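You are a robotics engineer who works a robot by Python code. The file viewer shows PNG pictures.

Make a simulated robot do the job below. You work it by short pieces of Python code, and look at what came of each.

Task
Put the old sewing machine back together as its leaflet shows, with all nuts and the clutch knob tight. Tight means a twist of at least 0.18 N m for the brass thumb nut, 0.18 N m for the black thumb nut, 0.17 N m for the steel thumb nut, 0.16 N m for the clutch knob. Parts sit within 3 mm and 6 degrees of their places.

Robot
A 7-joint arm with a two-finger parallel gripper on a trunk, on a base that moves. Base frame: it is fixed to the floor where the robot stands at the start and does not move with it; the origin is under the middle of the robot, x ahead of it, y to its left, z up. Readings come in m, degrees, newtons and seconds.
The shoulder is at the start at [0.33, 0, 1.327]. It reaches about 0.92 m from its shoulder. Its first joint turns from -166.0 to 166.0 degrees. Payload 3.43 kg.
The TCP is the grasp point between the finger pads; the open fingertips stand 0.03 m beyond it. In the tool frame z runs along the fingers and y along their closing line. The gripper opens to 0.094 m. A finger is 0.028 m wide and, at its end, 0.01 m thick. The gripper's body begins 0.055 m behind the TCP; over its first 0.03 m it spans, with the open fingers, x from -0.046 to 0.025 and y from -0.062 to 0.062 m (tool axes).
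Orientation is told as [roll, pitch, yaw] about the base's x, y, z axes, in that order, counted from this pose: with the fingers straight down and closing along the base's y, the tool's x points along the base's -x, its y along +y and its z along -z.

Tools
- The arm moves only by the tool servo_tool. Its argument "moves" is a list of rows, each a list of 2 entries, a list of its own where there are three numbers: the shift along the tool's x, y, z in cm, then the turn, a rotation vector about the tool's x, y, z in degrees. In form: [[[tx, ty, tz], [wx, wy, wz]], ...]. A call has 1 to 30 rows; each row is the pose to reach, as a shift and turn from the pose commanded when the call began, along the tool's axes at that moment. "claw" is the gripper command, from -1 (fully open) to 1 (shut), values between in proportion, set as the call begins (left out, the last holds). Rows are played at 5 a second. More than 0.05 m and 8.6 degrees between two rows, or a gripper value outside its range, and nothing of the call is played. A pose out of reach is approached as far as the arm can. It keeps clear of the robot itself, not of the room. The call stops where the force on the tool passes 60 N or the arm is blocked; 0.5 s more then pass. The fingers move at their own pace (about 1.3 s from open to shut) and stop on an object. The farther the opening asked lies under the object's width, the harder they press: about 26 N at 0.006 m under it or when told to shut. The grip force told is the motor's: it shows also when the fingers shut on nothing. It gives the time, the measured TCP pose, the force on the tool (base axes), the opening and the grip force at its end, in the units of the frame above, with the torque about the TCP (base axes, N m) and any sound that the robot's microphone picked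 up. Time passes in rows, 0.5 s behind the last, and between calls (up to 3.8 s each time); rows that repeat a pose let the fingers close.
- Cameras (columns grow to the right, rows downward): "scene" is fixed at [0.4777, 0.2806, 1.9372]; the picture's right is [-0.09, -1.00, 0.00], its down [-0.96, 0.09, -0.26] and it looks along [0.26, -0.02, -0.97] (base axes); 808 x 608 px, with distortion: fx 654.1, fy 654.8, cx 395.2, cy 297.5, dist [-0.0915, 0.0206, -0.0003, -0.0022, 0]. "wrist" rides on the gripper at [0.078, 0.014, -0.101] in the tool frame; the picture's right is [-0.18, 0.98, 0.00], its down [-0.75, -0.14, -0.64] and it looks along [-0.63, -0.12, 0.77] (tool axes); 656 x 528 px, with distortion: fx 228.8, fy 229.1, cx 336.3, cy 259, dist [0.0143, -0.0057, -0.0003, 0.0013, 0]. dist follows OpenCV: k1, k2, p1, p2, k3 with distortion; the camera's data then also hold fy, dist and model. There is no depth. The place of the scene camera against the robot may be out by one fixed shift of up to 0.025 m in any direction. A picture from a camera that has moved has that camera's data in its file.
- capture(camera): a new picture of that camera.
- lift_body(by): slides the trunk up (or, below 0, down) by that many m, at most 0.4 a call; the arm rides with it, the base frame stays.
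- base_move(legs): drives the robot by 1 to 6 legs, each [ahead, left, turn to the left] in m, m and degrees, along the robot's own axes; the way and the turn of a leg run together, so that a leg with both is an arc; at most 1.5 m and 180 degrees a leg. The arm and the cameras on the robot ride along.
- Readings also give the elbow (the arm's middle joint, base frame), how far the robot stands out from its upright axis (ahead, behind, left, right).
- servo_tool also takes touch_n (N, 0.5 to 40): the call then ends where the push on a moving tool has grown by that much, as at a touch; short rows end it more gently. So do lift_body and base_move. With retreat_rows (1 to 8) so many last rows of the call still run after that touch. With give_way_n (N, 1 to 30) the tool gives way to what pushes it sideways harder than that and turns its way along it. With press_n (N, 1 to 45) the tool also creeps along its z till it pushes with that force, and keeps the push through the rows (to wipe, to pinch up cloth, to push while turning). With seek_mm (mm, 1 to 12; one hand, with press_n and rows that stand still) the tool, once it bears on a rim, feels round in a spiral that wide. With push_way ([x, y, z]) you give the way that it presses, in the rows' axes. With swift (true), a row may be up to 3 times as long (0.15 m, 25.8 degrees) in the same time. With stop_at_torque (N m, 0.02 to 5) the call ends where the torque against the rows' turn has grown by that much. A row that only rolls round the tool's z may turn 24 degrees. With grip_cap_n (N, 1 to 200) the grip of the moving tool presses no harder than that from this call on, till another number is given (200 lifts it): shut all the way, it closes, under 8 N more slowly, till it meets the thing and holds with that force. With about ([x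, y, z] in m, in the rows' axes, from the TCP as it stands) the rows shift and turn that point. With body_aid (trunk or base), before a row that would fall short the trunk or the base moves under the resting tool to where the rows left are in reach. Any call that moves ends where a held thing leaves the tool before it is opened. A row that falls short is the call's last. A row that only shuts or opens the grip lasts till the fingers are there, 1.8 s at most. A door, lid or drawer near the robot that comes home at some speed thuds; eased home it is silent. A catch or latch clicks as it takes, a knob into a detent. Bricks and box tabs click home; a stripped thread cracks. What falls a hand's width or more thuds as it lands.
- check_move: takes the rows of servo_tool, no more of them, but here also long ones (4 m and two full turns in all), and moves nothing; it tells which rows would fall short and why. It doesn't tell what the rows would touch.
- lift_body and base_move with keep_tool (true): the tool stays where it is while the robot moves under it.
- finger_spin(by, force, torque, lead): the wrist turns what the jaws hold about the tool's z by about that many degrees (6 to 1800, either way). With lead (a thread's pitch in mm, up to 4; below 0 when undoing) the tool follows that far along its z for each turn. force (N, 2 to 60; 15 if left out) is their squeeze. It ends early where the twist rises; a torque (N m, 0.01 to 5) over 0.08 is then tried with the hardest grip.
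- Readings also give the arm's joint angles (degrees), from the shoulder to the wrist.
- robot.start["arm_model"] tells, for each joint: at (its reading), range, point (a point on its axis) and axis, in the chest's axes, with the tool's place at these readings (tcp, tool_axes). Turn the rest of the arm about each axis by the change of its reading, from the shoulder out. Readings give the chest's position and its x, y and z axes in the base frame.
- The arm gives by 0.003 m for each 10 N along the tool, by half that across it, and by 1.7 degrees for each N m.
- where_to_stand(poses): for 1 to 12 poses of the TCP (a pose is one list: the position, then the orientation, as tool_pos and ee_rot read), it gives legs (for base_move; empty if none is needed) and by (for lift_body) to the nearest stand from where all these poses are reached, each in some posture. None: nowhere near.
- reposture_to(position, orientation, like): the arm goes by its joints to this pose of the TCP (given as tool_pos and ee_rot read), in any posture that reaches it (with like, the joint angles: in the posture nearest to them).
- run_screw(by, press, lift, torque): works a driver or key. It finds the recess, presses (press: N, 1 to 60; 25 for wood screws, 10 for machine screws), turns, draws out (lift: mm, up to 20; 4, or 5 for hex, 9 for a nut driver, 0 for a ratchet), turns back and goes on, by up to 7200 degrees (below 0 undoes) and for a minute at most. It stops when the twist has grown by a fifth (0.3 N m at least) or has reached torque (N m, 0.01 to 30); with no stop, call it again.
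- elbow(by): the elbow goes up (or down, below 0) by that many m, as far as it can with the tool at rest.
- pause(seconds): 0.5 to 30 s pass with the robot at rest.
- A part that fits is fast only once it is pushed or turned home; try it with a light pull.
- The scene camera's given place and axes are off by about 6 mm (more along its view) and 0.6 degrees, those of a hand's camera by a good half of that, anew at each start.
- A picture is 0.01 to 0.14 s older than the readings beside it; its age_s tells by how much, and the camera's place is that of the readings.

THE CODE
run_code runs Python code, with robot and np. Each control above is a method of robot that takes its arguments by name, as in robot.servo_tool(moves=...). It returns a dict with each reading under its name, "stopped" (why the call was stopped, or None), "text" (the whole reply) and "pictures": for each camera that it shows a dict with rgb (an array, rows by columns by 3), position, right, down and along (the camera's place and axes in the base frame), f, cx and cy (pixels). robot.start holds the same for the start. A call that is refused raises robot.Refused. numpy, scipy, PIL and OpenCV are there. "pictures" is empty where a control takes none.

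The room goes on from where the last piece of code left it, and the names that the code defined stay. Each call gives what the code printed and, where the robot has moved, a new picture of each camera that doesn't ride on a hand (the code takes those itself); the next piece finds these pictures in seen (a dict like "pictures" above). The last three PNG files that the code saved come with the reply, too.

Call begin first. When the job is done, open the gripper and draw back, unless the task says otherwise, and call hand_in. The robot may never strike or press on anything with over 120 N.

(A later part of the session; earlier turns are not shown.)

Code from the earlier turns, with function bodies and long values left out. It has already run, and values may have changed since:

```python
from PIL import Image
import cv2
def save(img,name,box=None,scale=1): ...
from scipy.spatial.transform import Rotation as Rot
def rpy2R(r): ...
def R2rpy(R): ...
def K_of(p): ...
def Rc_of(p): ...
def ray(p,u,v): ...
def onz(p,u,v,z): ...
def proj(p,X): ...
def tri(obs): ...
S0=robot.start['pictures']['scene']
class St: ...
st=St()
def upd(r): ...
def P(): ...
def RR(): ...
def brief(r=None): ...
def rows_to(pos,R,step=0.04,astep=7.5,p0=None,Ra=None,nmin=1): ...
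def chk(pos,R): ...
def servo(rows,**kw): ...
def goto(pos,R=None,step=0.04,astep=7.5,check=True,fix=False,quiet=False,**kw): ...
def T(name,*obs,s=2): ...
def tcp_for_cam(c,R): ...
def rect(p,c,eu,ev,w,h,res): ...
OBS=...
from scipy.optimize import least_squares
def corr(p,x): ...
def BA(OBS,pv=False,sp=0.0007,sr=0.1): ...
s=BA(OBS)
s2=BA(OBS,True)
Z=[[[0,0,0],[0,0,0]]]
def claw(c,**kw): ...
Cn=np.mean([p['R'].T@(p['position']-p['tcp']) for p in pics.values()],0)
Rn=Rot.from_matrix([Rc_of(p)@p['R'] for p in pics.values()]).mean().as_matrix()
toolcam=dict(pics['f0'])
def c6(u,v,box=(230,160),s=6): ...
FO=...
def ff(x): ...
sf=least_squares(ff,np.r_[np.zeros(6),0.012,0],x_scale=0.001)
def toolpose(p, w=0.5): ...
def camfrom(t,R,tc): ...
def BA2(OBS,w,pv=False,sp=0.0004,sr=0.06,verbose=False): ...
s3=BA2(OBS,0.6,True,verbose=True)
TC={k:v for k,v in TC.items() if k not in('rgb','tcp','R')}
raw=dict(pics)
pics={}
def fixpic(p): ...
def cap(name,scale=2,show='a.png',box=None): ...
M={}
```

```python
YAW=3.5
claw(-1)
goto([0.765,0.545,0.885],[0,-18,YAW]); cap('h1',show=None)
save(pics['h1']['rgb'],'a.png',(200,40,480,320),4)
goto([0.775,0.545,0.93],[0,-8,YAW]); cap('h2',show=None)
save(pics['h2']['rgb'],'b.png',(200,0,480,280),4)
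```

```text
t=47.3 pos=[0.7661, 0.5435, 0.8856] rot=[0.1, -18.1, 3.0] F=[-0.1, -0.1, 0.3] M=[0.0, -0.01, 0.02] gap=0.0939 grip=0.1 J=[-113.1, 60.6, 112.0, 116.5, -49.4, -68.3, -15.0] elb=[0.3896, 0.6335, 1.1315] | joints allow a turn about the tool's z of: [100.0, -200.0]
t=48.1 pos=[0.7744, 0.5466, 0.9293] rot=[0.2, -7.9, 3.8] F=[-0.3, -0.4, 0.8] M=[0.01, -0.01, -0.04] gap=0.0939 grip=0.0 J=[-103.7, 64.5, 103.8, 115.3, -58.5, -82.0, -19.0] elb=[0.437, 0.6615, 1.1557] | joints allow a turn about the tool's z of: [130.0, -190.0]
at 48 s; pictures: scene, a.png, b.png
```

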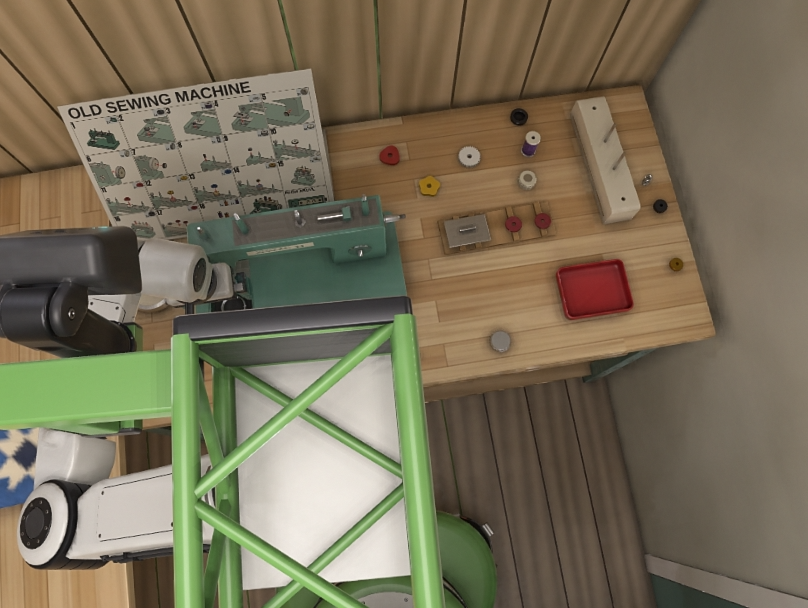

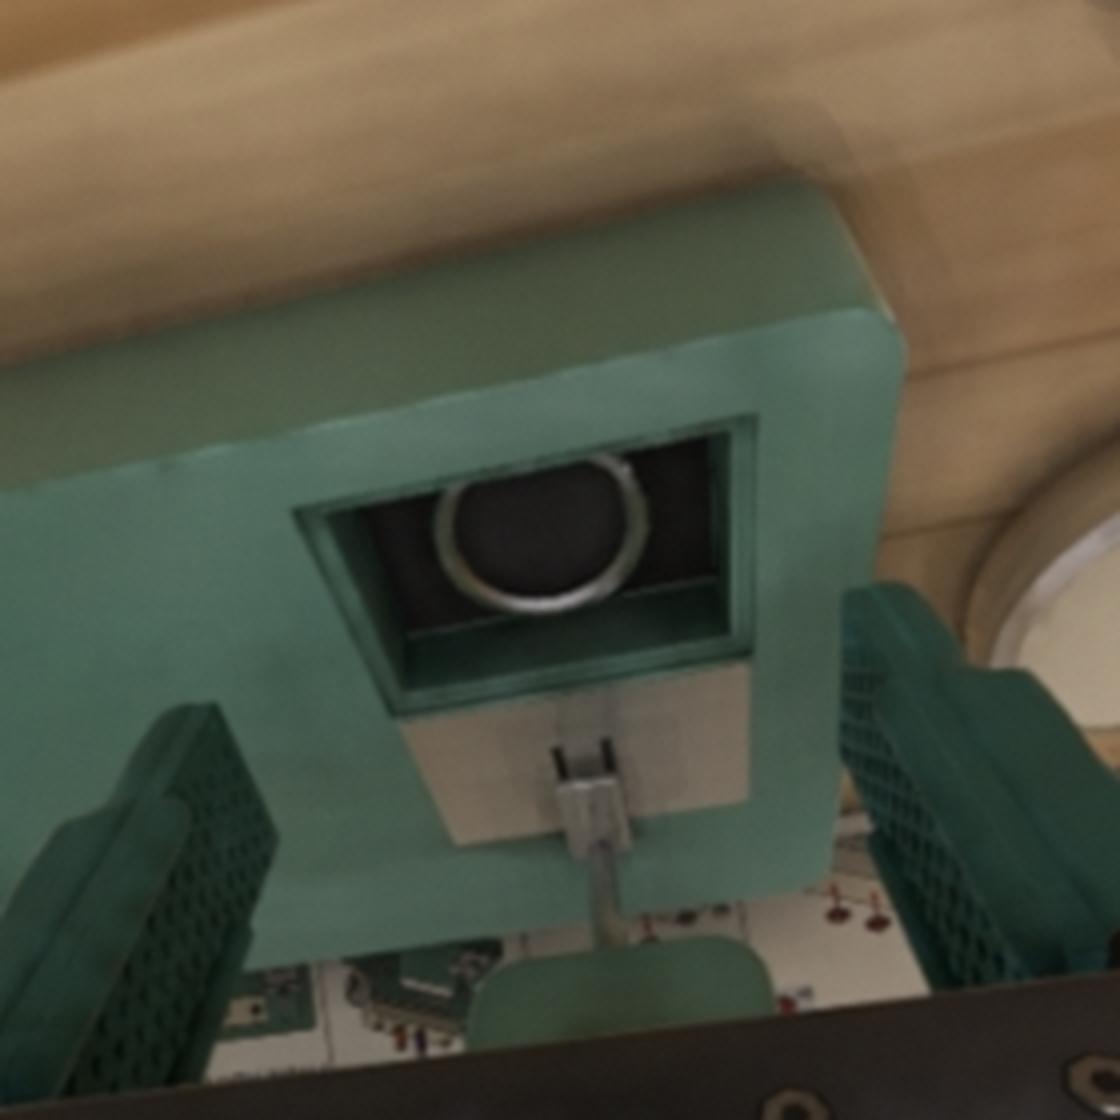

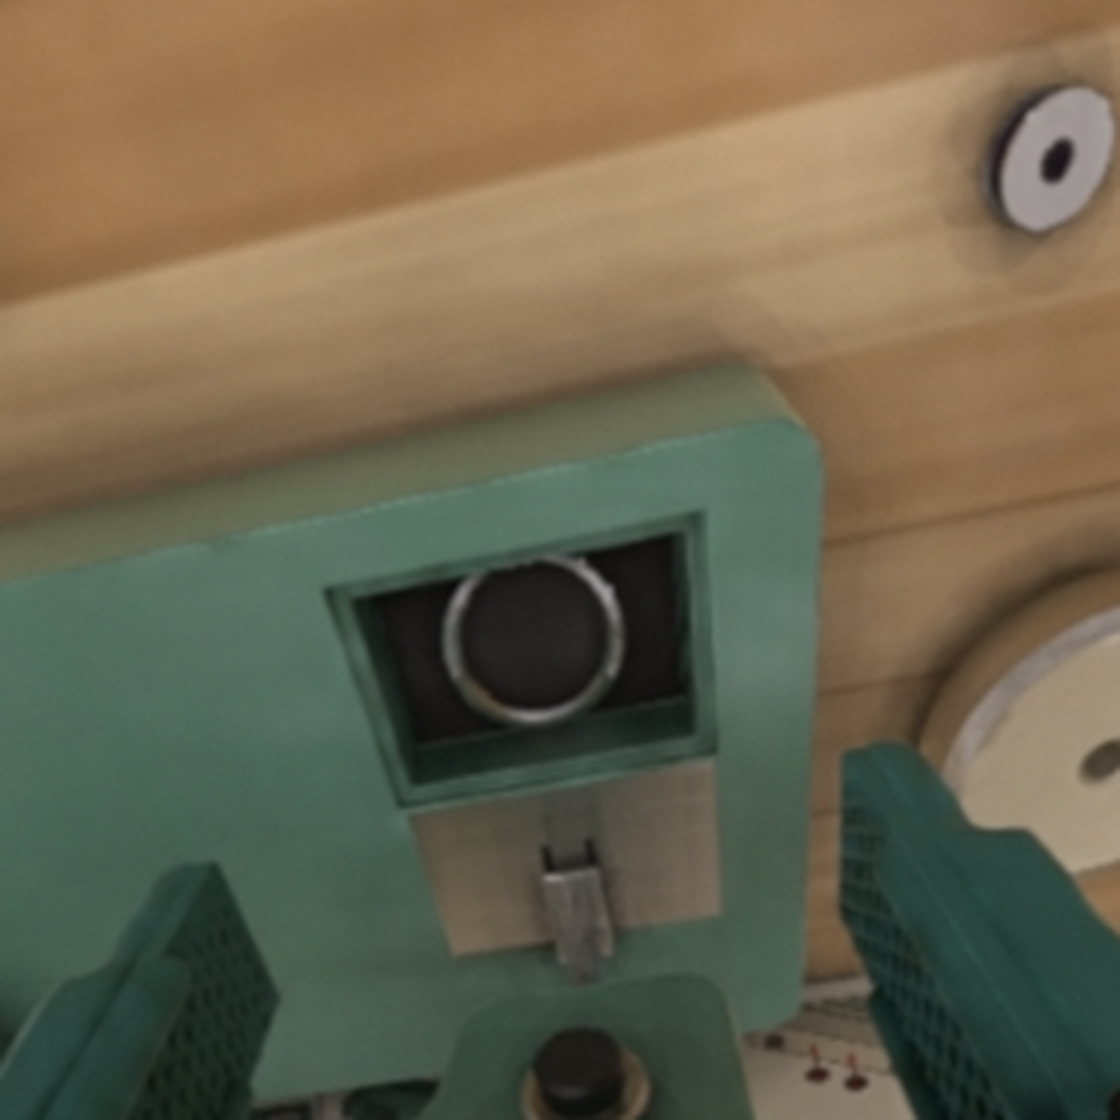

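```python
from scipy.ndimage import map_coordinates, gaussian_filter
from PIL import ImageDraw
def basis(n):
    n=np.array(n,float); n/=np.linalg.norm(n); a=np.cross(n,[0,1,0] if abs(n[1])<0.9 else [1,0,0]); a/=np.linalg.norm(a); return a,np.cross(n,a),n
def circ(c,r,n=(0,0,1),N=60,th=None):
    a,b,_=basis(n); th=np.arange(N)*2*np.pi/N if th is None else th
    return np.array(c)+r*(np.cos(th)[:,None]*a+np.sin(th)[:,None]*b)
def G(p): return pics[p] if isinstance(p,str) else p
def onplane(p,uv,c,n):
    uv=np.atleast_2d(uv).astype(float)
    xy=cv2.undistortPoints(uv[:,None,:],K_of(p),np.array(p['dist'],float))[:,0]
    d=np.c_[xy,np.ones(len(xy))]@Rc_of(p); o=np.array(p['position'])
    return o+d*(((np.array(c)-o)@n)/(d@n))[:,None]
def edges(p,c,r,n,w=2.5,N=72,pol=0,sel=None):
    p=G(p); th=np.arange(N)*2*np.pi/N
    X=circ(c,r,n,th=th)
    uv=proj(p,X); tg=proj(p,circ(c,r,n,th=th+0.01))-uv; tg/=np.linalg.norm(tg,axis=1)[:,None]
    nr=np.c_[tg[:,1],-tg[:,0]]; nr*=np.sign(np.sum(nr*(uv-proj(p,c)),1))[:,None]
    ss=np.arange(-w-0.5,w+0.51,0.1); Q=uv[:,None,:]+ss[None,:,None]*nr[:,None,:]
    img=p['rgb'].astype(float)
    pr=np.stack([map_coordinates(img[...,k],[Q[...,1],Q[...,0]],order=3,mode='nearest') for k in range(3)],-1)
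    g=pr[:,10:]-pr[:,:-10]; s2=ss[5:-5]
    gm=np.linalg.norm(g,axis=2) if pol==0 else pol*g.sum(2)/1.7
    i=gm.argmax(1); ok=(i>0)&(i<len(s2)-1)&(gm.max(1)>6)&(uv[:,0]>2)&(uv[:,0]<653)&(uv[:,1]>2)
    if sel is not None: ok&=sel(X,p)
    return (uv+s2[i][:,None]*nr)[ok]
def fitc(ps,c,r,n=(0,0,1),fixz=False,fixr=False,w=2.5,pol=0,sel=None,it=3,verbose=True):
    a,b,n=basis(n); c=np.array(c,float); ps=[G(p) for p in ps]
    for k in range(it):
        E=[edges(p,c,r,n,w if k==0 else min(w,1.5),pol=pol,sel=sel) for p in ps]
        def f(x):
            cc=c+x[0]*a+x[1]*b+(0 if fixz else x[2])*n; rr=r+(0 if fixr else x[3])
            return np.concatenate([(np.linalg.norm(onplane(p,e,cc,n)-cc,axis=1)-rr)*1000 for p,e in zip(ps,E) if len(e)]+[x[2:]*1])
        s=least_squares(f,np.zeros(4),x_scale=0.001,loss='cauchy',f_scale=0.25); x=s.x
        c=c+x[0]*a+x[1]*b+(0 if fixz else x[2])*n; r=r+(0 if fixr else x[3])
    if verbose: print('c',c.round(5),'dia',round(2*r*1000,2),'med res',np.median(np.abs(s.fun)).round(2),[len(e) for e in E])
    return c,r
def over(p,curves,center=None,half=40,scale=8,pts=()):
    p=G(p); uv0=proj(p,center if center is not None else np.mean(curves[0],0))
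    x0,y0=int(uv0[0])-half,int(uv0[1])-half
    im=Image.fromarray(p['rgb']).crop((x0,y0,x0+2*half,y0+2*half)).resize((2*half*scale,)*2,Image.BICUBIC); d=ImageDraw.Draw(im)
    cols=['red','cyan','yellow','magenta','lime']
    for k,C in enumerate(curves):
        for u,v in (np.atleast_2d(proj(p,C))-[x0,y0]+.5)*scale: d.ellipse((u-1,v-1,u+1,v+1),fill=cols[k%5])
    for X in pts:
        u,v=(proj(p,X)-[x0,y0]+.5)*scale; d.line((u-6,v,u+6,v),fill='lime'); d.line((u,v-6,u,v+6),fill='lime')
    d.text((3,3),f'{x0},{y0} x{scale}',fill='white')
    return im
def sheet(ims,name='a.png',cols=None):
    cols=cols or min(len(ims),3); w,h=ims[0].size; rows=-(-len(ims)//cols)
    S=Image.new('RGB',(w*cols,h*rows))
    for i,im in enumerate(ims): S.paste(im,((i%cols)*w,(i//cols)*h))
    S.save(name)
vs=['h1','h2','c1','c3','c5','c7']
co,ro=fitc(vs,M['ring'],0.0215,pol=-1)
ci,ri=fitc(vs,M['ring'],0.018,pol=1)
sheet([over(v,[circ(co,ro),circ(ci,ri)],half=42,scale=6) for v in vs])
```

```text
c [0.7887 0.5484 0.7922] dia 44.22 med res 0.29 [53, 50, 63, 55, 53, 52]
c [0.7878 0.5484 0.7914] dia 36.97 med res 0.31 [57, 70, 72, 60, 51, 64]
at 48 s; pictures: a.png
```

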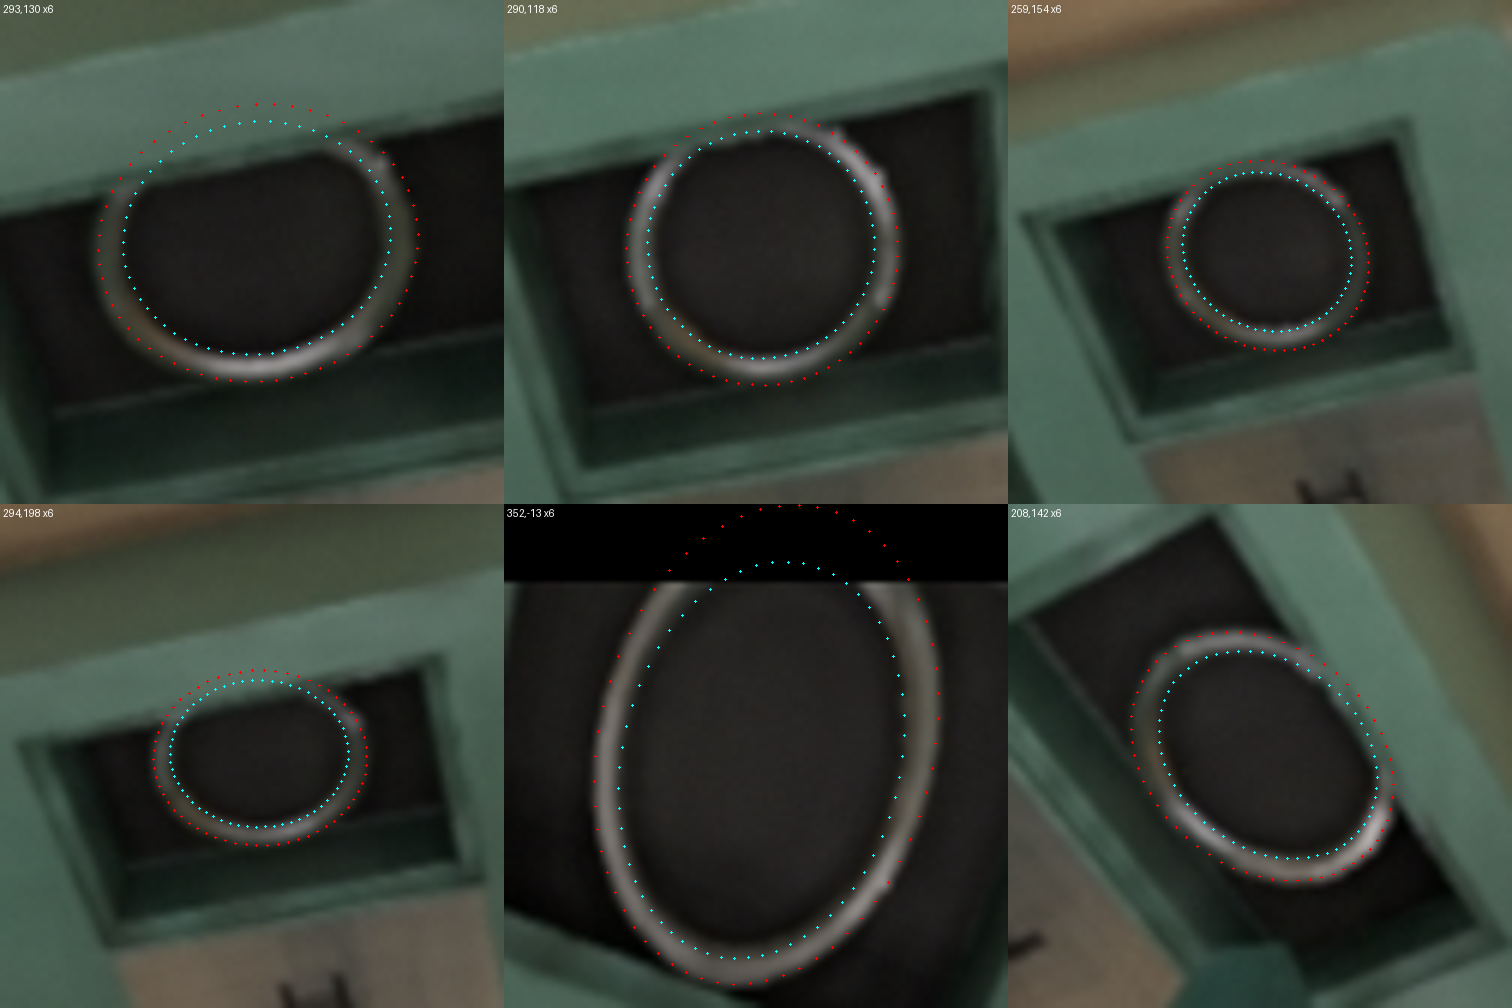

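```python
M['ring']=np.array([0.7886,0.5484,0.790])
goto([0.74,0.52,1.10],[0,0,0])
goto([0.80,0.30,1.12],[0,0,0])
def base_to(x,y,h=None,**kw):
    bx,by,bh=st.r['robot x, y, heading']; c,s_=np.cos(np.radians(bh)),np.sin(np.radians(bh))
    dx,dy=x-bx,y-by
    r=upd(robot.base_move(legs=[[c*dx+s_*dy,-s_*dx+c*dy,0 if h is None else h-bh]],**kw)); brief(r); print(r['robot x, y, heading'],r['chest position'],r['stands out'])
    return r
def trunk_to(z,**kw):
    r=upd(robot.lift_body(by=float(z-st.r['chest position'][2]),**kw)); brief(r); print(r['chest position']); return r
base_to(0.28,0.08)
trunk_to(1.25)
goto([0.96,0.06,0.96],[0,0,0]); cap('r0')
```

```text
t=49.5 pos=[0.7405, 0.5187, 1.1009] rot=[-0.2, -0.2, 0.2] F=[-0.2, -0.1, 0.5] M=[0.01, 0.01, -0.01] gap=0.0939 grip=0.1 J=[-98.6, 80.0, 87.2, 127.1, -83.7, -98.0, -28.1] elb=[0.4593, 0.6992, 1.2625] | joints allow a turn about the tool's z of: [200.0, -140.0]
t=51.1 pos=[0.7976, 0.2995, 1.1185] rot=[0.2, 0.0, -0.1] F=[-0.8, -0.1, -0.5] M=[0.01, 0.02, 0.03] gap=0.0939 grip=0.1 J=[-56.4, 82.1, 85.2, 127.4, -86.6, -98.8, -70.4] elb=[0.7168, 0.6143, 1.2768] | joints allow a turn about the tool's z of: [40.0, -100.0]
t=53.2 pos=[0.9273, 0.0512, 1.1171] rot=[0.1, -0.1, -0.1] F=[0.9, -0.3, -0.1] M=[0.01, 0.02, 0.0] gap=0.0939 grip=0.0 J=[-56.6, 82.0, 85.2, 127.4, -86.5, -98.7, -70.2] elb=[0.8423, 0.3643, 1.2772]
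[0.2793, 0.08, -0.1] [0.6089, 0.0809, 1.3245] [0.756, 0.45, 0.359, 0.321]
t=54.7 pos=[0.9256, 0.0521, 1.0457] rot=[0.1, -0.1, -0.1] F=[0.0, 0.1, -0.1] M=[-0.02, 0.03, -0.01] gap=0.0939 grip=0.2 J=[-56.7, 82.0, 85.1, 127.5, -86.6, -98.7, -70.2] elb=[0.8423, 0.3668, 1.2007]
[0.609, 0.0813, 1.2513]
t=56.4 pos=[0.9598, 0.058, 0.9577] rot=[0.1, 0.0, -0.1] F=[-0.1, 0.8, -0.7] M=[0.02, -0.06, -0.02] gap=0.0939 grip=0.2 J=[-57.5, 75.7, 94.9, 119.6, -75.1, -92.9, -62.3] elb=[0.8351, 0.3634, 1.1558] | joints allow a turn about the tool's z of: [100.0, -120.0]
at 56 s; pictures: scene, a.png
```

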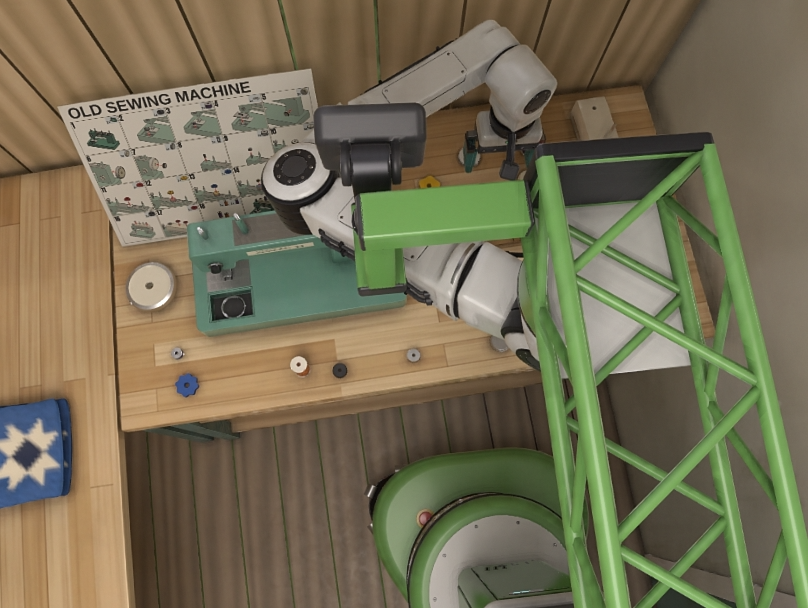

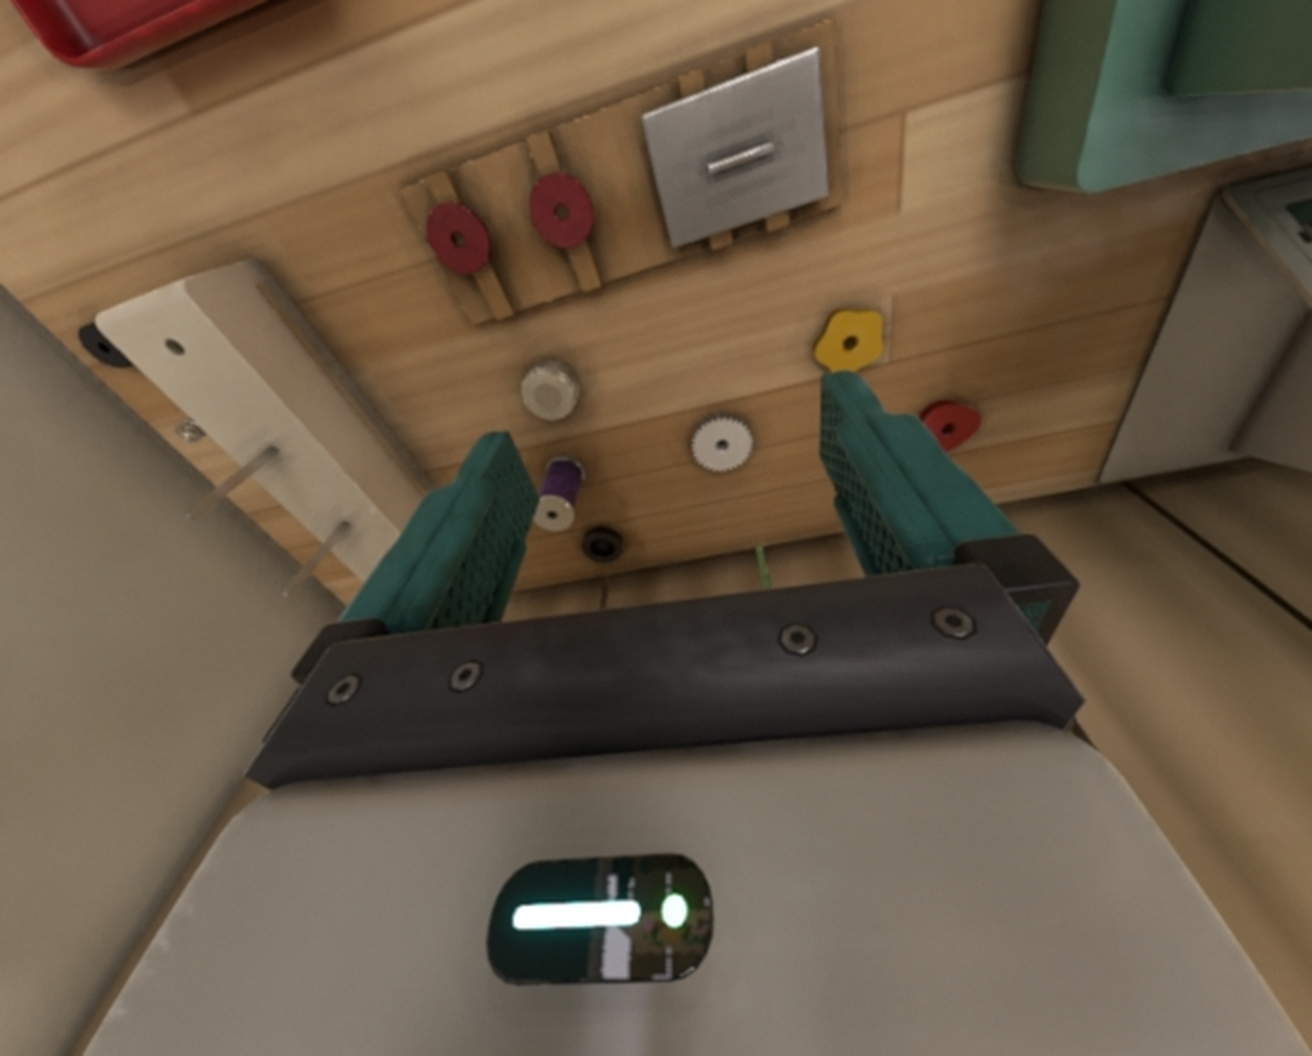

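```python
AM=robot.start['arm_model']
def fk(J,chest=None,axes=None):
    chest=np.array(st.r['chest position']) if chest is None else np.array(chest); A=np.array(st.r['chest axes']).T if axes is None else axes
    R=np.eye(3);t=np.zeros(3);pts=[];axs=[]
    for i in range(7):
        p=np.array(AM['point'][i]);a=np.array(AM['axis'][i]);a=a/np.linalg.norm(a)
        pts.append(R@p+t);axs.append(R@a)
        Ri=Rot.from_rotvec(a*np.radians(J[i]-AM['at'][i])).as_matrix()
        t=R@(p-Ri@p)+t;R=R@Ri
    tcp=R@np.array(AM['tcp'])+t; Rt=R@np.array(AM['tool_axes']).T
    return np.array(pts)@A.T+chest,np.array(axs)@A.T,A@tcp+chest,A@Rt
pt,ax,tcp,Rt=fk(st.r['joint angles']); print(pt,tcp,P(),R2rpy(Rt),st.r['elbow'])
cy,sy=np.cos(np.radians(YAW)),np.sin(np.radians(YAW))
ex=np.array([cy,sy,0]); ey=np.array([-sy,cy,0]); ez=np.array([0,0,1.]); RM=np.c_[ex,ey,ez]
MO=np.array([0.8745,0.3985,0.0])
def m2b(x,y,z): return MO+RM@np.array([x,y,z])
def b2m(X): return (np.array(X)-MO)@RM
for k in M: print(k,b2m(M[k]))
MTOP=[1.02]
def dbox(X,lo,hi):
    d=np.maximum(np.maximum(np.array(lo)-X,X-np.array(hi)),0); return np.linalg.norm(d,axis=-1)
def clear(J=None,chest=None,axes=None):
    pt,ax,tcp,Rt=fk(st.r['joint angles'] if J is None else J,chest,axes)
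    S=[];rad=[]
    for a,b,r_ in ((pt[1],pt[3],0.07),(pt[3],pt[4],0.075),(pt[4],pt[5],0.06),(pt[5],pt[6],0.055),(pt[5]-ax[5]*0.075,pt[5]+ax[5]*0.075,0.05)):
        for u in np.linspace(0,1,8): S.append(a+(b-a)*u); rad.append(r_)
    S=np.array(S);rad=np.array(rad);Sm=b2m(S)
    o={'mach':np.min(dbox(Sm,[-.03,-.19,.75],[.03,.185,MTOP[0]])-rad),'bed':np.min(dbox(Sm,[-.12,-.17,.75],[.06,.215,.81])-rad),
       'leaf':np.min(dbox(Sm,[.12,-.05,.75],[.3,.39,1.03])-rad),'back':np.min(0.30-Sm[:,0]-rad),'right':np.min(Sm[:,1]+0.74-rad),'table':np.min(S[:,2]-rad-0.76)}
    return {k:round(float(v),3) for k,v in o.items()}
print(clear())
print(b2m(onz(S0,641,86,0.759)),b2m(onz(S0,714.5,333,0.759)),b2m(onz(S0,327,127,0.759)),b2m(onz(S0,122,430,0.759)),b2m(onz(S0,645,566,0.0)),b2m(onz(S0,606,385,0.0)))
print(robot.check_move(moves=rows_to([1.14,-0.03,0.80],rpy2R([0,0,0]),0.1,20)))
```

```text
[[0.6096 0.081  1.3516]
 [0.6096 0.081  1.2516]
 [0.6676 0.1719 1.2241]
 [0.8342 0.3632 1.1568]
 [0.9153 0.2863 1.1525]
 [0.9615 0.0584 1.1636]
 [0.9615 0.0585 1.0936]] [0.9617 0.0586 0.9586] [0.9598 0.058  0.9577] [ 0.0556 -0.0437 -0.1043] [0.8351, 0.3634, 1.1558]
postL [-0.0007  0.0897  1.0156]
cam [0.     0.     0.9922]
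postR [-0.0006 -0.1075  1.0184]
pres [-0.0006  0.1545  0.9863]
armNR [-0.0267 -0.1346  0.9478]
dial [-0.0417 -0.0887  0.867 ]
recNR [-0.1044  0.1144  0.8102]
recNL [-0.1044  0.1956  0.8095]
recFR [-0.0486  0.1148  0.8098]
recFL [-0.0477  0.1947  0.8095]
ring [-0.0766  0.1549  0.79  ]
tens [-0.0415  0.1545  0.8989]
{'mach': 0.058, 'bed': 0.268, 'leaf': 0.088, 'back': 0.115, 'right': 0.315, 'table': 0.279}
[ 0.2857 -0.7221  0.759 ] [-0.2495 -0.7263  0.759 ] [ 0.2839 -0.0601  0.759 ] [-0.2584  0.381   0.759 ] [-0.775  -0.7552  0.    ] [-0.2516 -0.7566  0.    ]
{'stopped': None, 'text': 'every row is in reach', 'every row is in reach': '', 'pictures': {}}
at 56 s; pictures: scene
```

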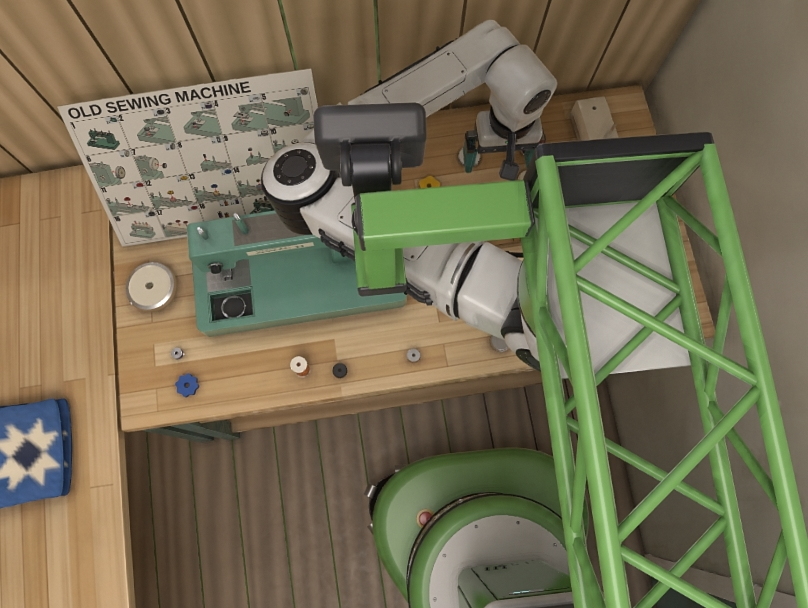

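```python
def elbow(by):
    r=upd(robot.elbow(by=by)); brief(r); print(clear()); return r
base_to(0.28,0.02)
elbow(0.08)
goto([1.05,0.0,0.93],[0,-15,YAW]); print(clear()); cap('r1',show='a.png')
goto([1.10,-0.02,0.88],[0,-20,YAW]); print(clear()); cap('r2',show='b.png')
```

```text
t=57.6 pos=[0.9613, -0.0012, 0.9585] rot=[0.2, 0.0, -0.1] F=[-0.6, 0.1, 0.4] M=[0.0, 0.01, 0.02] gap=0.0939 grip=0.0 J=[-57.5, 75.7, 94.9, 119.6, -75.1, -93.0, -62.3] elb=[0.8345, 0.3013, 1.1564]
[0.28, 0.0195, -0.1] [0.6103, 0.0196, 1.2518] [0.786, 0.45, 0.356, 0.338]
t=58.5 pos=[0.9612, -0.0007, 0.9585] rot=[0.2, 0.0, -0.1] F=[0.0, 0.5, -0.6] M=[0.02, 0.01, 0.0] gap=0.0939 grip=0.0 J=[-56.4, 81.7, 98.9, 119.5, -78.3, -86.6, -64.0] elb=[0.8442, 0.3063, 1.1896] | out of reach, approached as far as the arm can: row 1
{'mach': 0.082, 'bed': 0.292, 'leaf': 0.133, 'back': 0.118, 'right': 0.256, 'table': 0.278}
t=60.0 pos=[1.0501, -0.0018, 0.929] rot=[0.0, -14.8, 3.8] F=[0.5, -0.5, 0.1] M=[0.01, -0.01, 0.0] gap=0.0939 grip=0.0 J=[-53.5, 79.4, 99.2, 111.9, -63.4, -79.1, -65.3] elb=[0.8553, 0.2898, 1.1777] | joints allow a turn about the tool's z of: [30.0, -140.0]
{'mach': 0.066, 'bed': 0.274, 'leaf': 0.12, 'back': 0.086, 'right': 0.249, 'table': 0.244}
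t=60.9 pos=[1.0978, -0.0209, 0.8804] rot=[-0.1, -20.1, 3.1] F=[0.4, 0.8, 0.2] M=[0.02, 0.0, -0.01] gap=0.0939 grip=0.0 J=[-48.0, 75.2, 101.7, 102.6, -54.6, -72.8, -64.6] elb=[0.8746, 0.2618, 1.1462] | joints allow a turn about the tool's z of: [260.0, -160.0]
{'mach': 0.037, 'bed': 0.241, 'leaf': 0.108, 'back': 0.058, 'right': 0.228, 'table': 0.192}
at 61 s; pictures: scene, a.png, b.png
```

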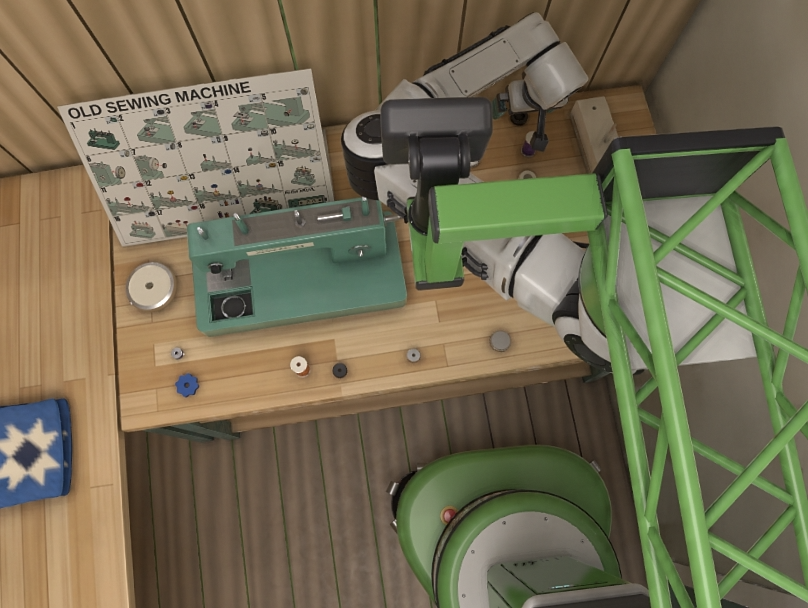

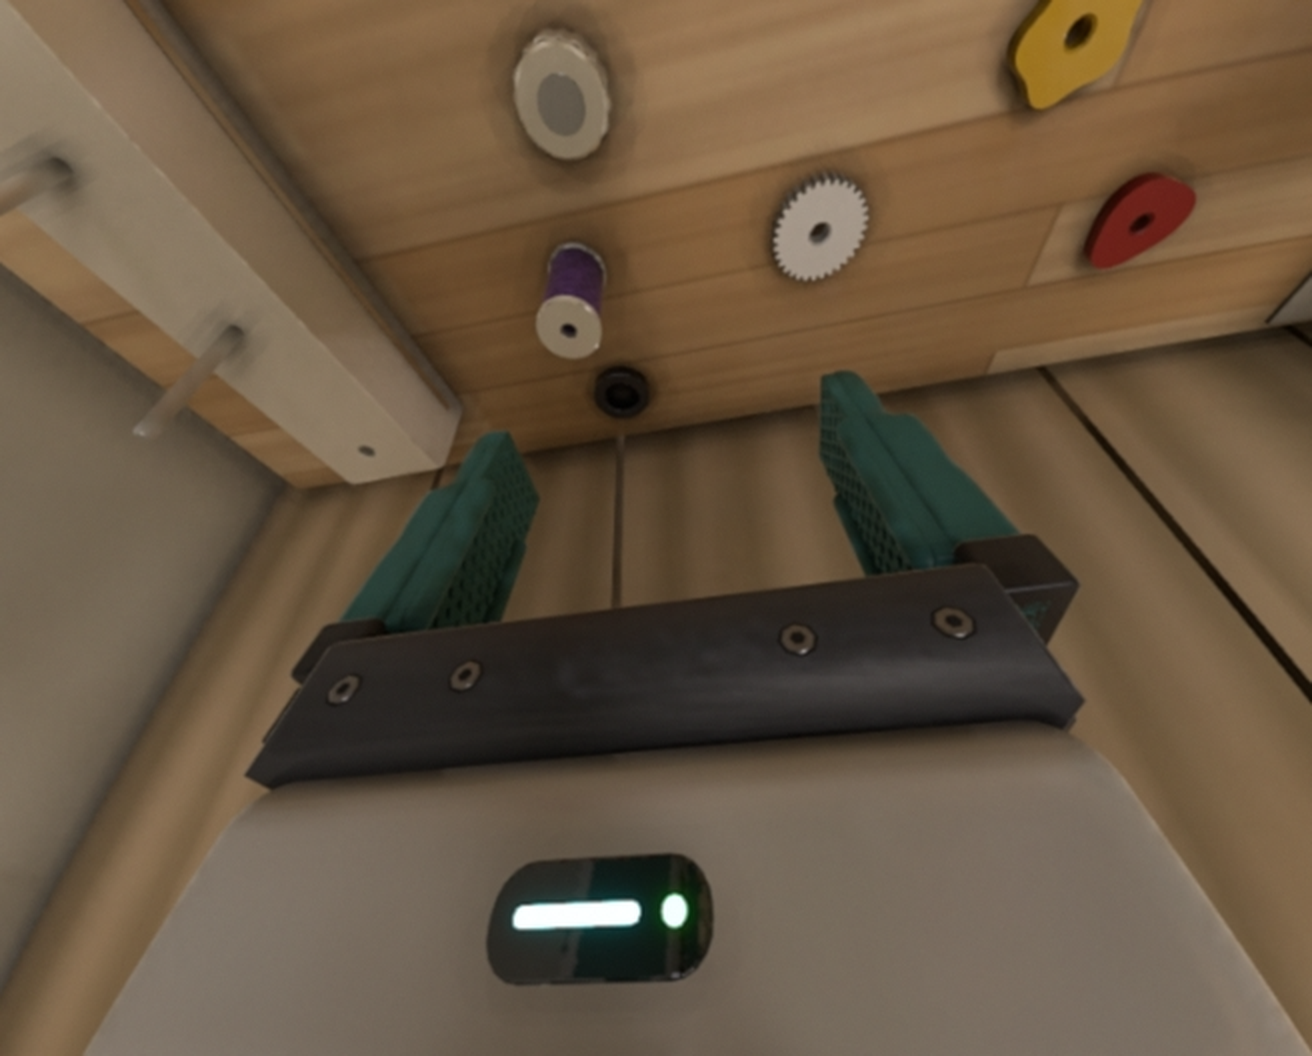

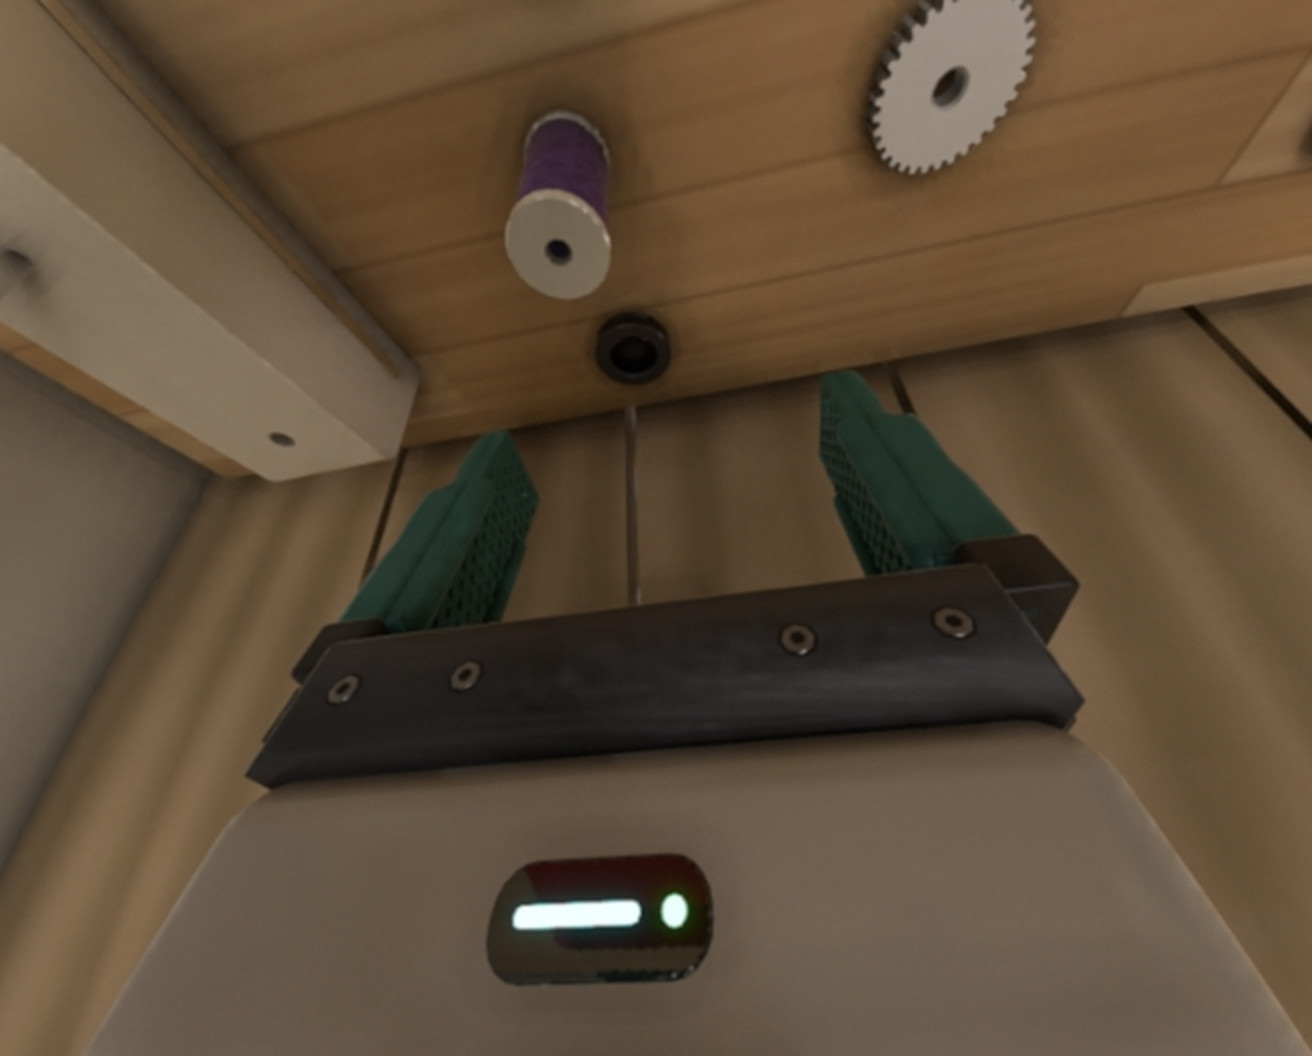

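```python
trunk_to(1.37,keep_tool=True); print(clear())
cap('r3',show=None)
Q={}
Q['case']=T('case',('r0',602,545),('r1',622,393),('r2',633,350),('o3',345,498),('o4',162,393))
Q['purple']=T('purple',('r0',553,515),('r1',569,330),('r2',558,250),('o1',823,549))
Q['white']=T('white',('r0',722,444),('r1',820,232),('r2',950,86),('o3',381,439))
Q['dial']=T('dial',('r0',548,393),('r1',561,104),('o3',252,412))
Q['red']=T('red',('r0',948,429),('r1',1141,222),('o2',673,501),('o3',514,428))
Q['yellow']=T('yellow',('r0',850,343),('r1',1080,32),('o2',597,457))
Q['covF']=T('covF',('r1',367,451),('r2',282,438),('o3',215,532))
Q['covN']=T('covN',('r0',175,346),('o1',646,453),('o2',216,472))
Q['pinF']=T('pinF',('r0',287,594),('r1',143,431))
Q['pinFb']=T('pinFb',('r0',345,526),('r1',236,335),('r2',14,259))
Q['pinNb']=T('pinNb',('r0',272,452),('r1',62,172))
Q['felt1']=T('felt1',('r0',561,211),('o1',886,372),('o2',418,402))
Q['felt2']=T('felt2',('r0',457,239),('o2',366,413))
print(b2m(T('wall',('r0',604,579),('r1',621,434),('r2',630,405))))
c,r_=fitc(['r1','r2','r3'],Q['case'],0.0175,sel=lambda X,p:(X-X.mean(0))@ex>-0.004)
sheet([over(v,[circ(c,r_),circ(c-[0,0,c[2]-0.759],r_)],half=30,scale=8) for v in ['r0','r1','r2']])
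im=np.clip((pics['r2']['rgb']/255.)**0.6*255*1.2,0,255).astype(np.uint8); save(im,'b.png',(286,145,346,205),14)
```

```text
t=63.3 pos=[1.0997, -0.0207, 0.8806] rot=[-0.2, -20.2, 3.2] F=[-0.3, 0.6, 0.4] M=[-0.04, 0.05, 0.03] gap=0.0939 grip=0.1 J=[-45.9, 65.4, 109.0, 90.6, -45.3, -62.6, -63.2] elb=[0.8675, 0.2361, 1.2028]
[0.6106, 0.0207, 1.3693]
{'mach': 0.071, 'bed': 0.277, 'leaf': 0.149, 'back': 0.059, 'right': 0.225, 'table': 0.192}
case [ 1.1427 -0.0354  0.7653] [[0.2, 0.2], [-0.3, -0.1], [-0.0, 0.4], [0.2, -0.1], [-0.4, -0.2]]
purple [ 1.0682 -0.0436  0.811 ] [[-0.1, -0.1], [-0.1, -0.2], [0.4, 1.0], [0.1, -0.1]]
white [1.0608 0.0779 0.7682] [[-0.1, 0.3], [0.2, -0.8], [-0.1, -1.0], [0.2, 0.3]]
dial [ 0.9992 -0.0302  0.7705] [[-0.2, -0.2], [-1.3, -3.1], [1.0, 0.8]]
red [1.0787 0.235  0.7664] [[-0.2, -0.3], [0.2, -0.5], [0.0, -0.2], [0.1, 0.6]]
yellow [1.0049 0.1643 0.7664] [[-0.0, -0.0], [-0.1, -1.1], [0.2, 0.3]]
covF [ 1.117  -0.1701  0.8202] [[-0.1, -0.3], [0.2, 0.9], [0.0, -0.1]]
covN [ 0.9223 -0.1938  0.8159] [[-0.8, 0.3], [0.1, -0.0], [0.4, -0.2]]
pinF [ 1.0434 -0.1778  0.881 ] [[0.2, -0.1], [-0.2, 0.2]]
pinFb [ 1.0444 -0.1781  0.821 ] [[0.4, 0.0], [-1.0, -1.4], [0.8, 2.3]]
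pinNb [ 0.9883 -0.1932  0.8124] [[0.4, -0.1], [-0.8, 0.1]]
felt1 [0.9063 0.0128 0.7757] [[-0.2, 0.3], [0.2, -0.5], [0.1, 0.3]]
felt2 [ 0.9077 -0.0454  0.774 ] [[-0.1, -0.1], [0.1, 0.0]]
wall [ 1.1706 -0.0416  0.7745] [[-0.4, -1.4], [-0.2, 0.8], [0.9, 1.5]]
[ 0.2687 -0.4573  0.7745]
c [ 1.1422 -0.0354  0.7699] dia 35.41 med res 0.27 [41, 41, 41]
at 63 s; pictures: scene, a.png, b.png
```

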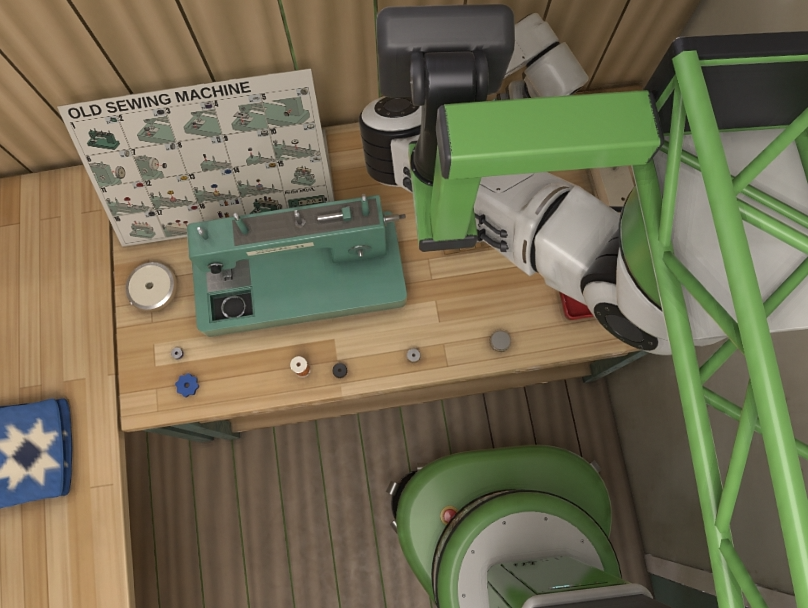

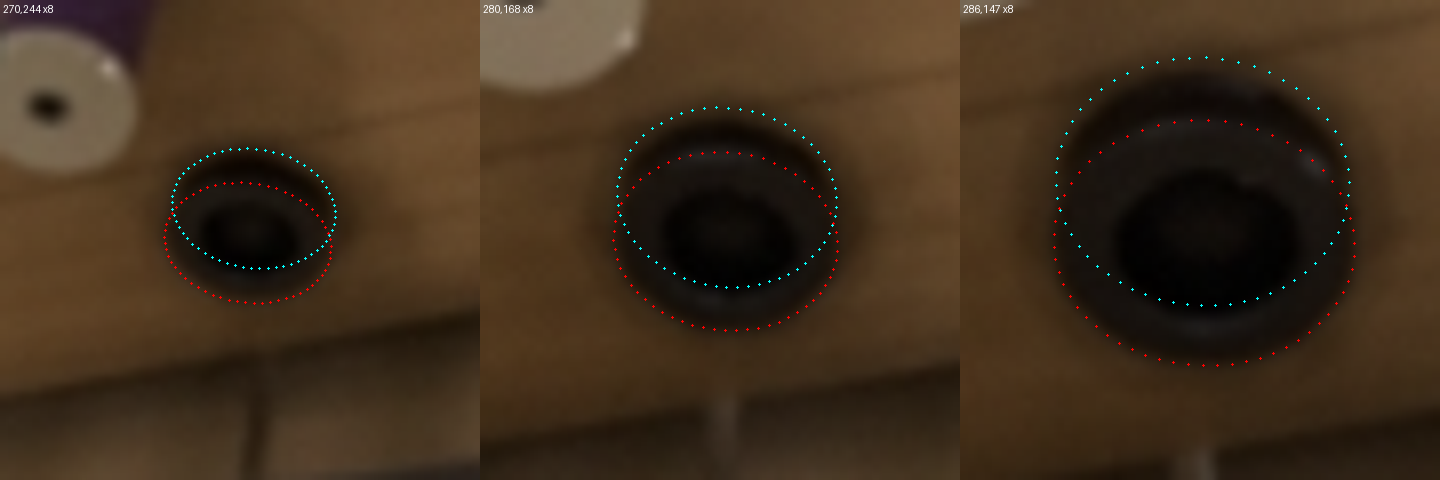

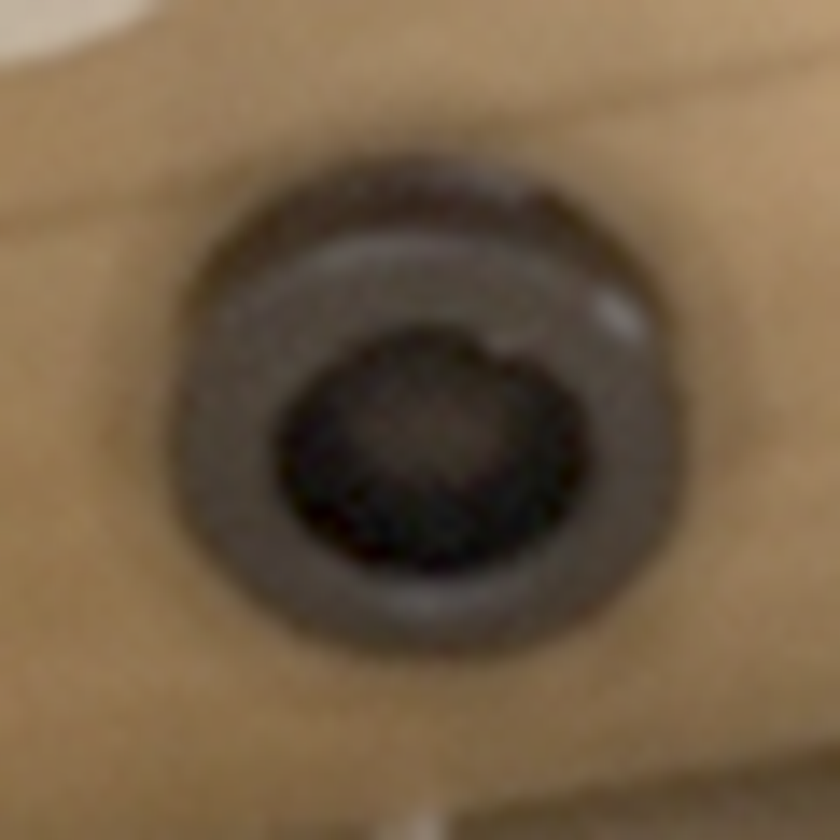

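```python
print(b2m(onz(pics['r2'],315,202.5,0.76)),b2m(onz(pics['r1'],520,184,0.76)),b2m(onz(pics['r1'],150,244,0.76)))
ncap=[0]
def est(name=None):
    ncap[0]+=1; name=name or 'e%d'%ncap[0]
    p=cap(name,show=None); return p['tcp'],p['R']
def fine(pos,R,tol=0.0006,atol=0.35,n=2,quiet=False,name=None,**kw):
    if np.ndim(R)==1: R=rpy2R(R)
    pos=np.array(pos,float)
    if np.linalg.norm(pos-P())>0.02 or Rot.from_matrix(RR().T@R).magnitude()>0.05:
        r=goto(pos,R,quiet=True,**kw)
        if r['stopped']: return r
    for i in range(n+1):
        t,Rm=est(name); e=pos-t; a=Rot.from_matrix(R@Rm.T).as_rotvec(degrees=True)
        if (np.linalg.norm(e)<tol and np.linalg.norm(a)<atol) or i==n: break
        r=servo(rows_to(pos,R,step=0.01,p0=t,Ra=Rm),**kw)
        if r['stopped']: brief(r); return r
    if not quiet: print('fine: err mm',(-e*1000).round(2),'deg',(-a).round(2),'J',st.r['joint angles'],'F',st.r['contact_force'],clear())
    return st.r
def tipto(tip,R): 
    R=rpy2R(R) if np.ndim(R)==1 else R
    return np.array(tip)-0.03*R[:,2]
def tip(): return P()+0.03*RR()[:,2]
def rel(d,step=0.01,hold=0,rv=(0,0,0),**kw):
    # shift by d (base axes)
    dd=RR().T@np.array(d,float); n=max(1,int(np.ceil(np.linalg.norm(dd)/step-1e-6)),int(np.ceil(np.linalg.norm(rv)/7.5)))
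    rows=[[list(map(float,dd*100*i/n)),list(map(float,np.array(rv)*i/n))] for i in range(1,n+1)]; rows+= [rows[-1]]*hold
    assert len(rows)<=30
    r=servo(rows,**kw); brief(r); return r
def gapc(g): return float(np.clip(1-2*g/0.094,-1,1))
def grip(g,**kw):
    r=servo(Z,claw=gapc(g),**kw); brief(r); return r
base_to(0.20,0.02,keep_tool=True); print(clear())
grip(0.052)
Rc18=rpy2R([0,-18,YAW])
fine(tipto([1.1425,-0.0354,0.83],Rc18),Rc18)
fine(tipto([1.1425,-0.0354,0.785],Rc18),Rc18,name='k1',touch_n=5)
c,r_=fitc(['k1'],[1.1425,-0.0354,0.770],0.0178,fixz=True,sel=lambda X,p:(X-X.mean(0))@ex>-0.004)
save(np.clip((pics['k1']['rgb']/255.)**0.7*255,0,255).astype(np.uint8),'a.png',(200,60,480,320),4)
```

```text
[ 0.2812 -0.4611  0.76  ] [ 0.2845 -0.1785  0.76  ] [ 0.2831 -0.7211  0.76  ]
t=65.6 pos=[1.1001, -0.0207, 0.8792] rot=[-0.2, -20.2, 3.2] F=[-0.4, -0.1, -0.2] M=[0.01, 0.01, 0.01] gap=0.0939 grip=0.1 J=[-37.2, 64.8, 102.4, 71.6, -52.5, -57.5, -51.0] elb=[0.8157, 0.1946, 1.2077]
[0.2034, 0.0164, 0.1] [0.5299, 0.0197, 1.3719] [0.926, 0.45, 0.342, 0.338]
{'mach': 0.076, 'bed': 0.283, 'leaf': 0.179, 'back': 0.068, 'right': 0.209, 'table': 0.191}
t=66.5 pos=[1.1001, -0.0225, 0.879] rot=[-0.2, -20.2, 3.2] F=[-0.1, -0.3, -0.4] M=[0.0, 0.0, -0.01] gap=0.0523 grip=0.1 J=[-37.2, 64.8, 102.3, 71.4, -52.6, -57.5, -50.9] elb=[0.8171, 0.1922, 1.2081] | mean force: [0.11, 0.15, 0.15] | joints allow a turn about the tool's z of: [240.0, -160.0]
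fine: err mm [-0.02 -0.07 -1.51] deg [ 0.13  0.16 -0.17] J [-28.9, 62.3, 97.6, 55.9, -57.2, -55.2, -42.1] F [0.1, -0.4, 0.5] {'mach': 0.079, 'bed': 0.278, 'leaf': 0.193, 'back': 0.035, 'right': 0.185, 'table': 0.171}
fine: err mm [ 0.56  0.17 -1.07] deg [ 0.11  0.08 -0.15] J [-24.8, 58.6, 97.0, 46.1, -58.1, -49.4, -38.0] F [0.0, -0.5, 0.2] {'mach': 0.068, 'bed': 0.257, 'leaf': 0.199, 'back': 0.038, 'right': 0.181, 'table': 0.126}
c [ 1.1424 -0.0352  0.77  ] dia 34.42 med res 0.19 [41]
at 73 s; pictures: scene, a.png
```

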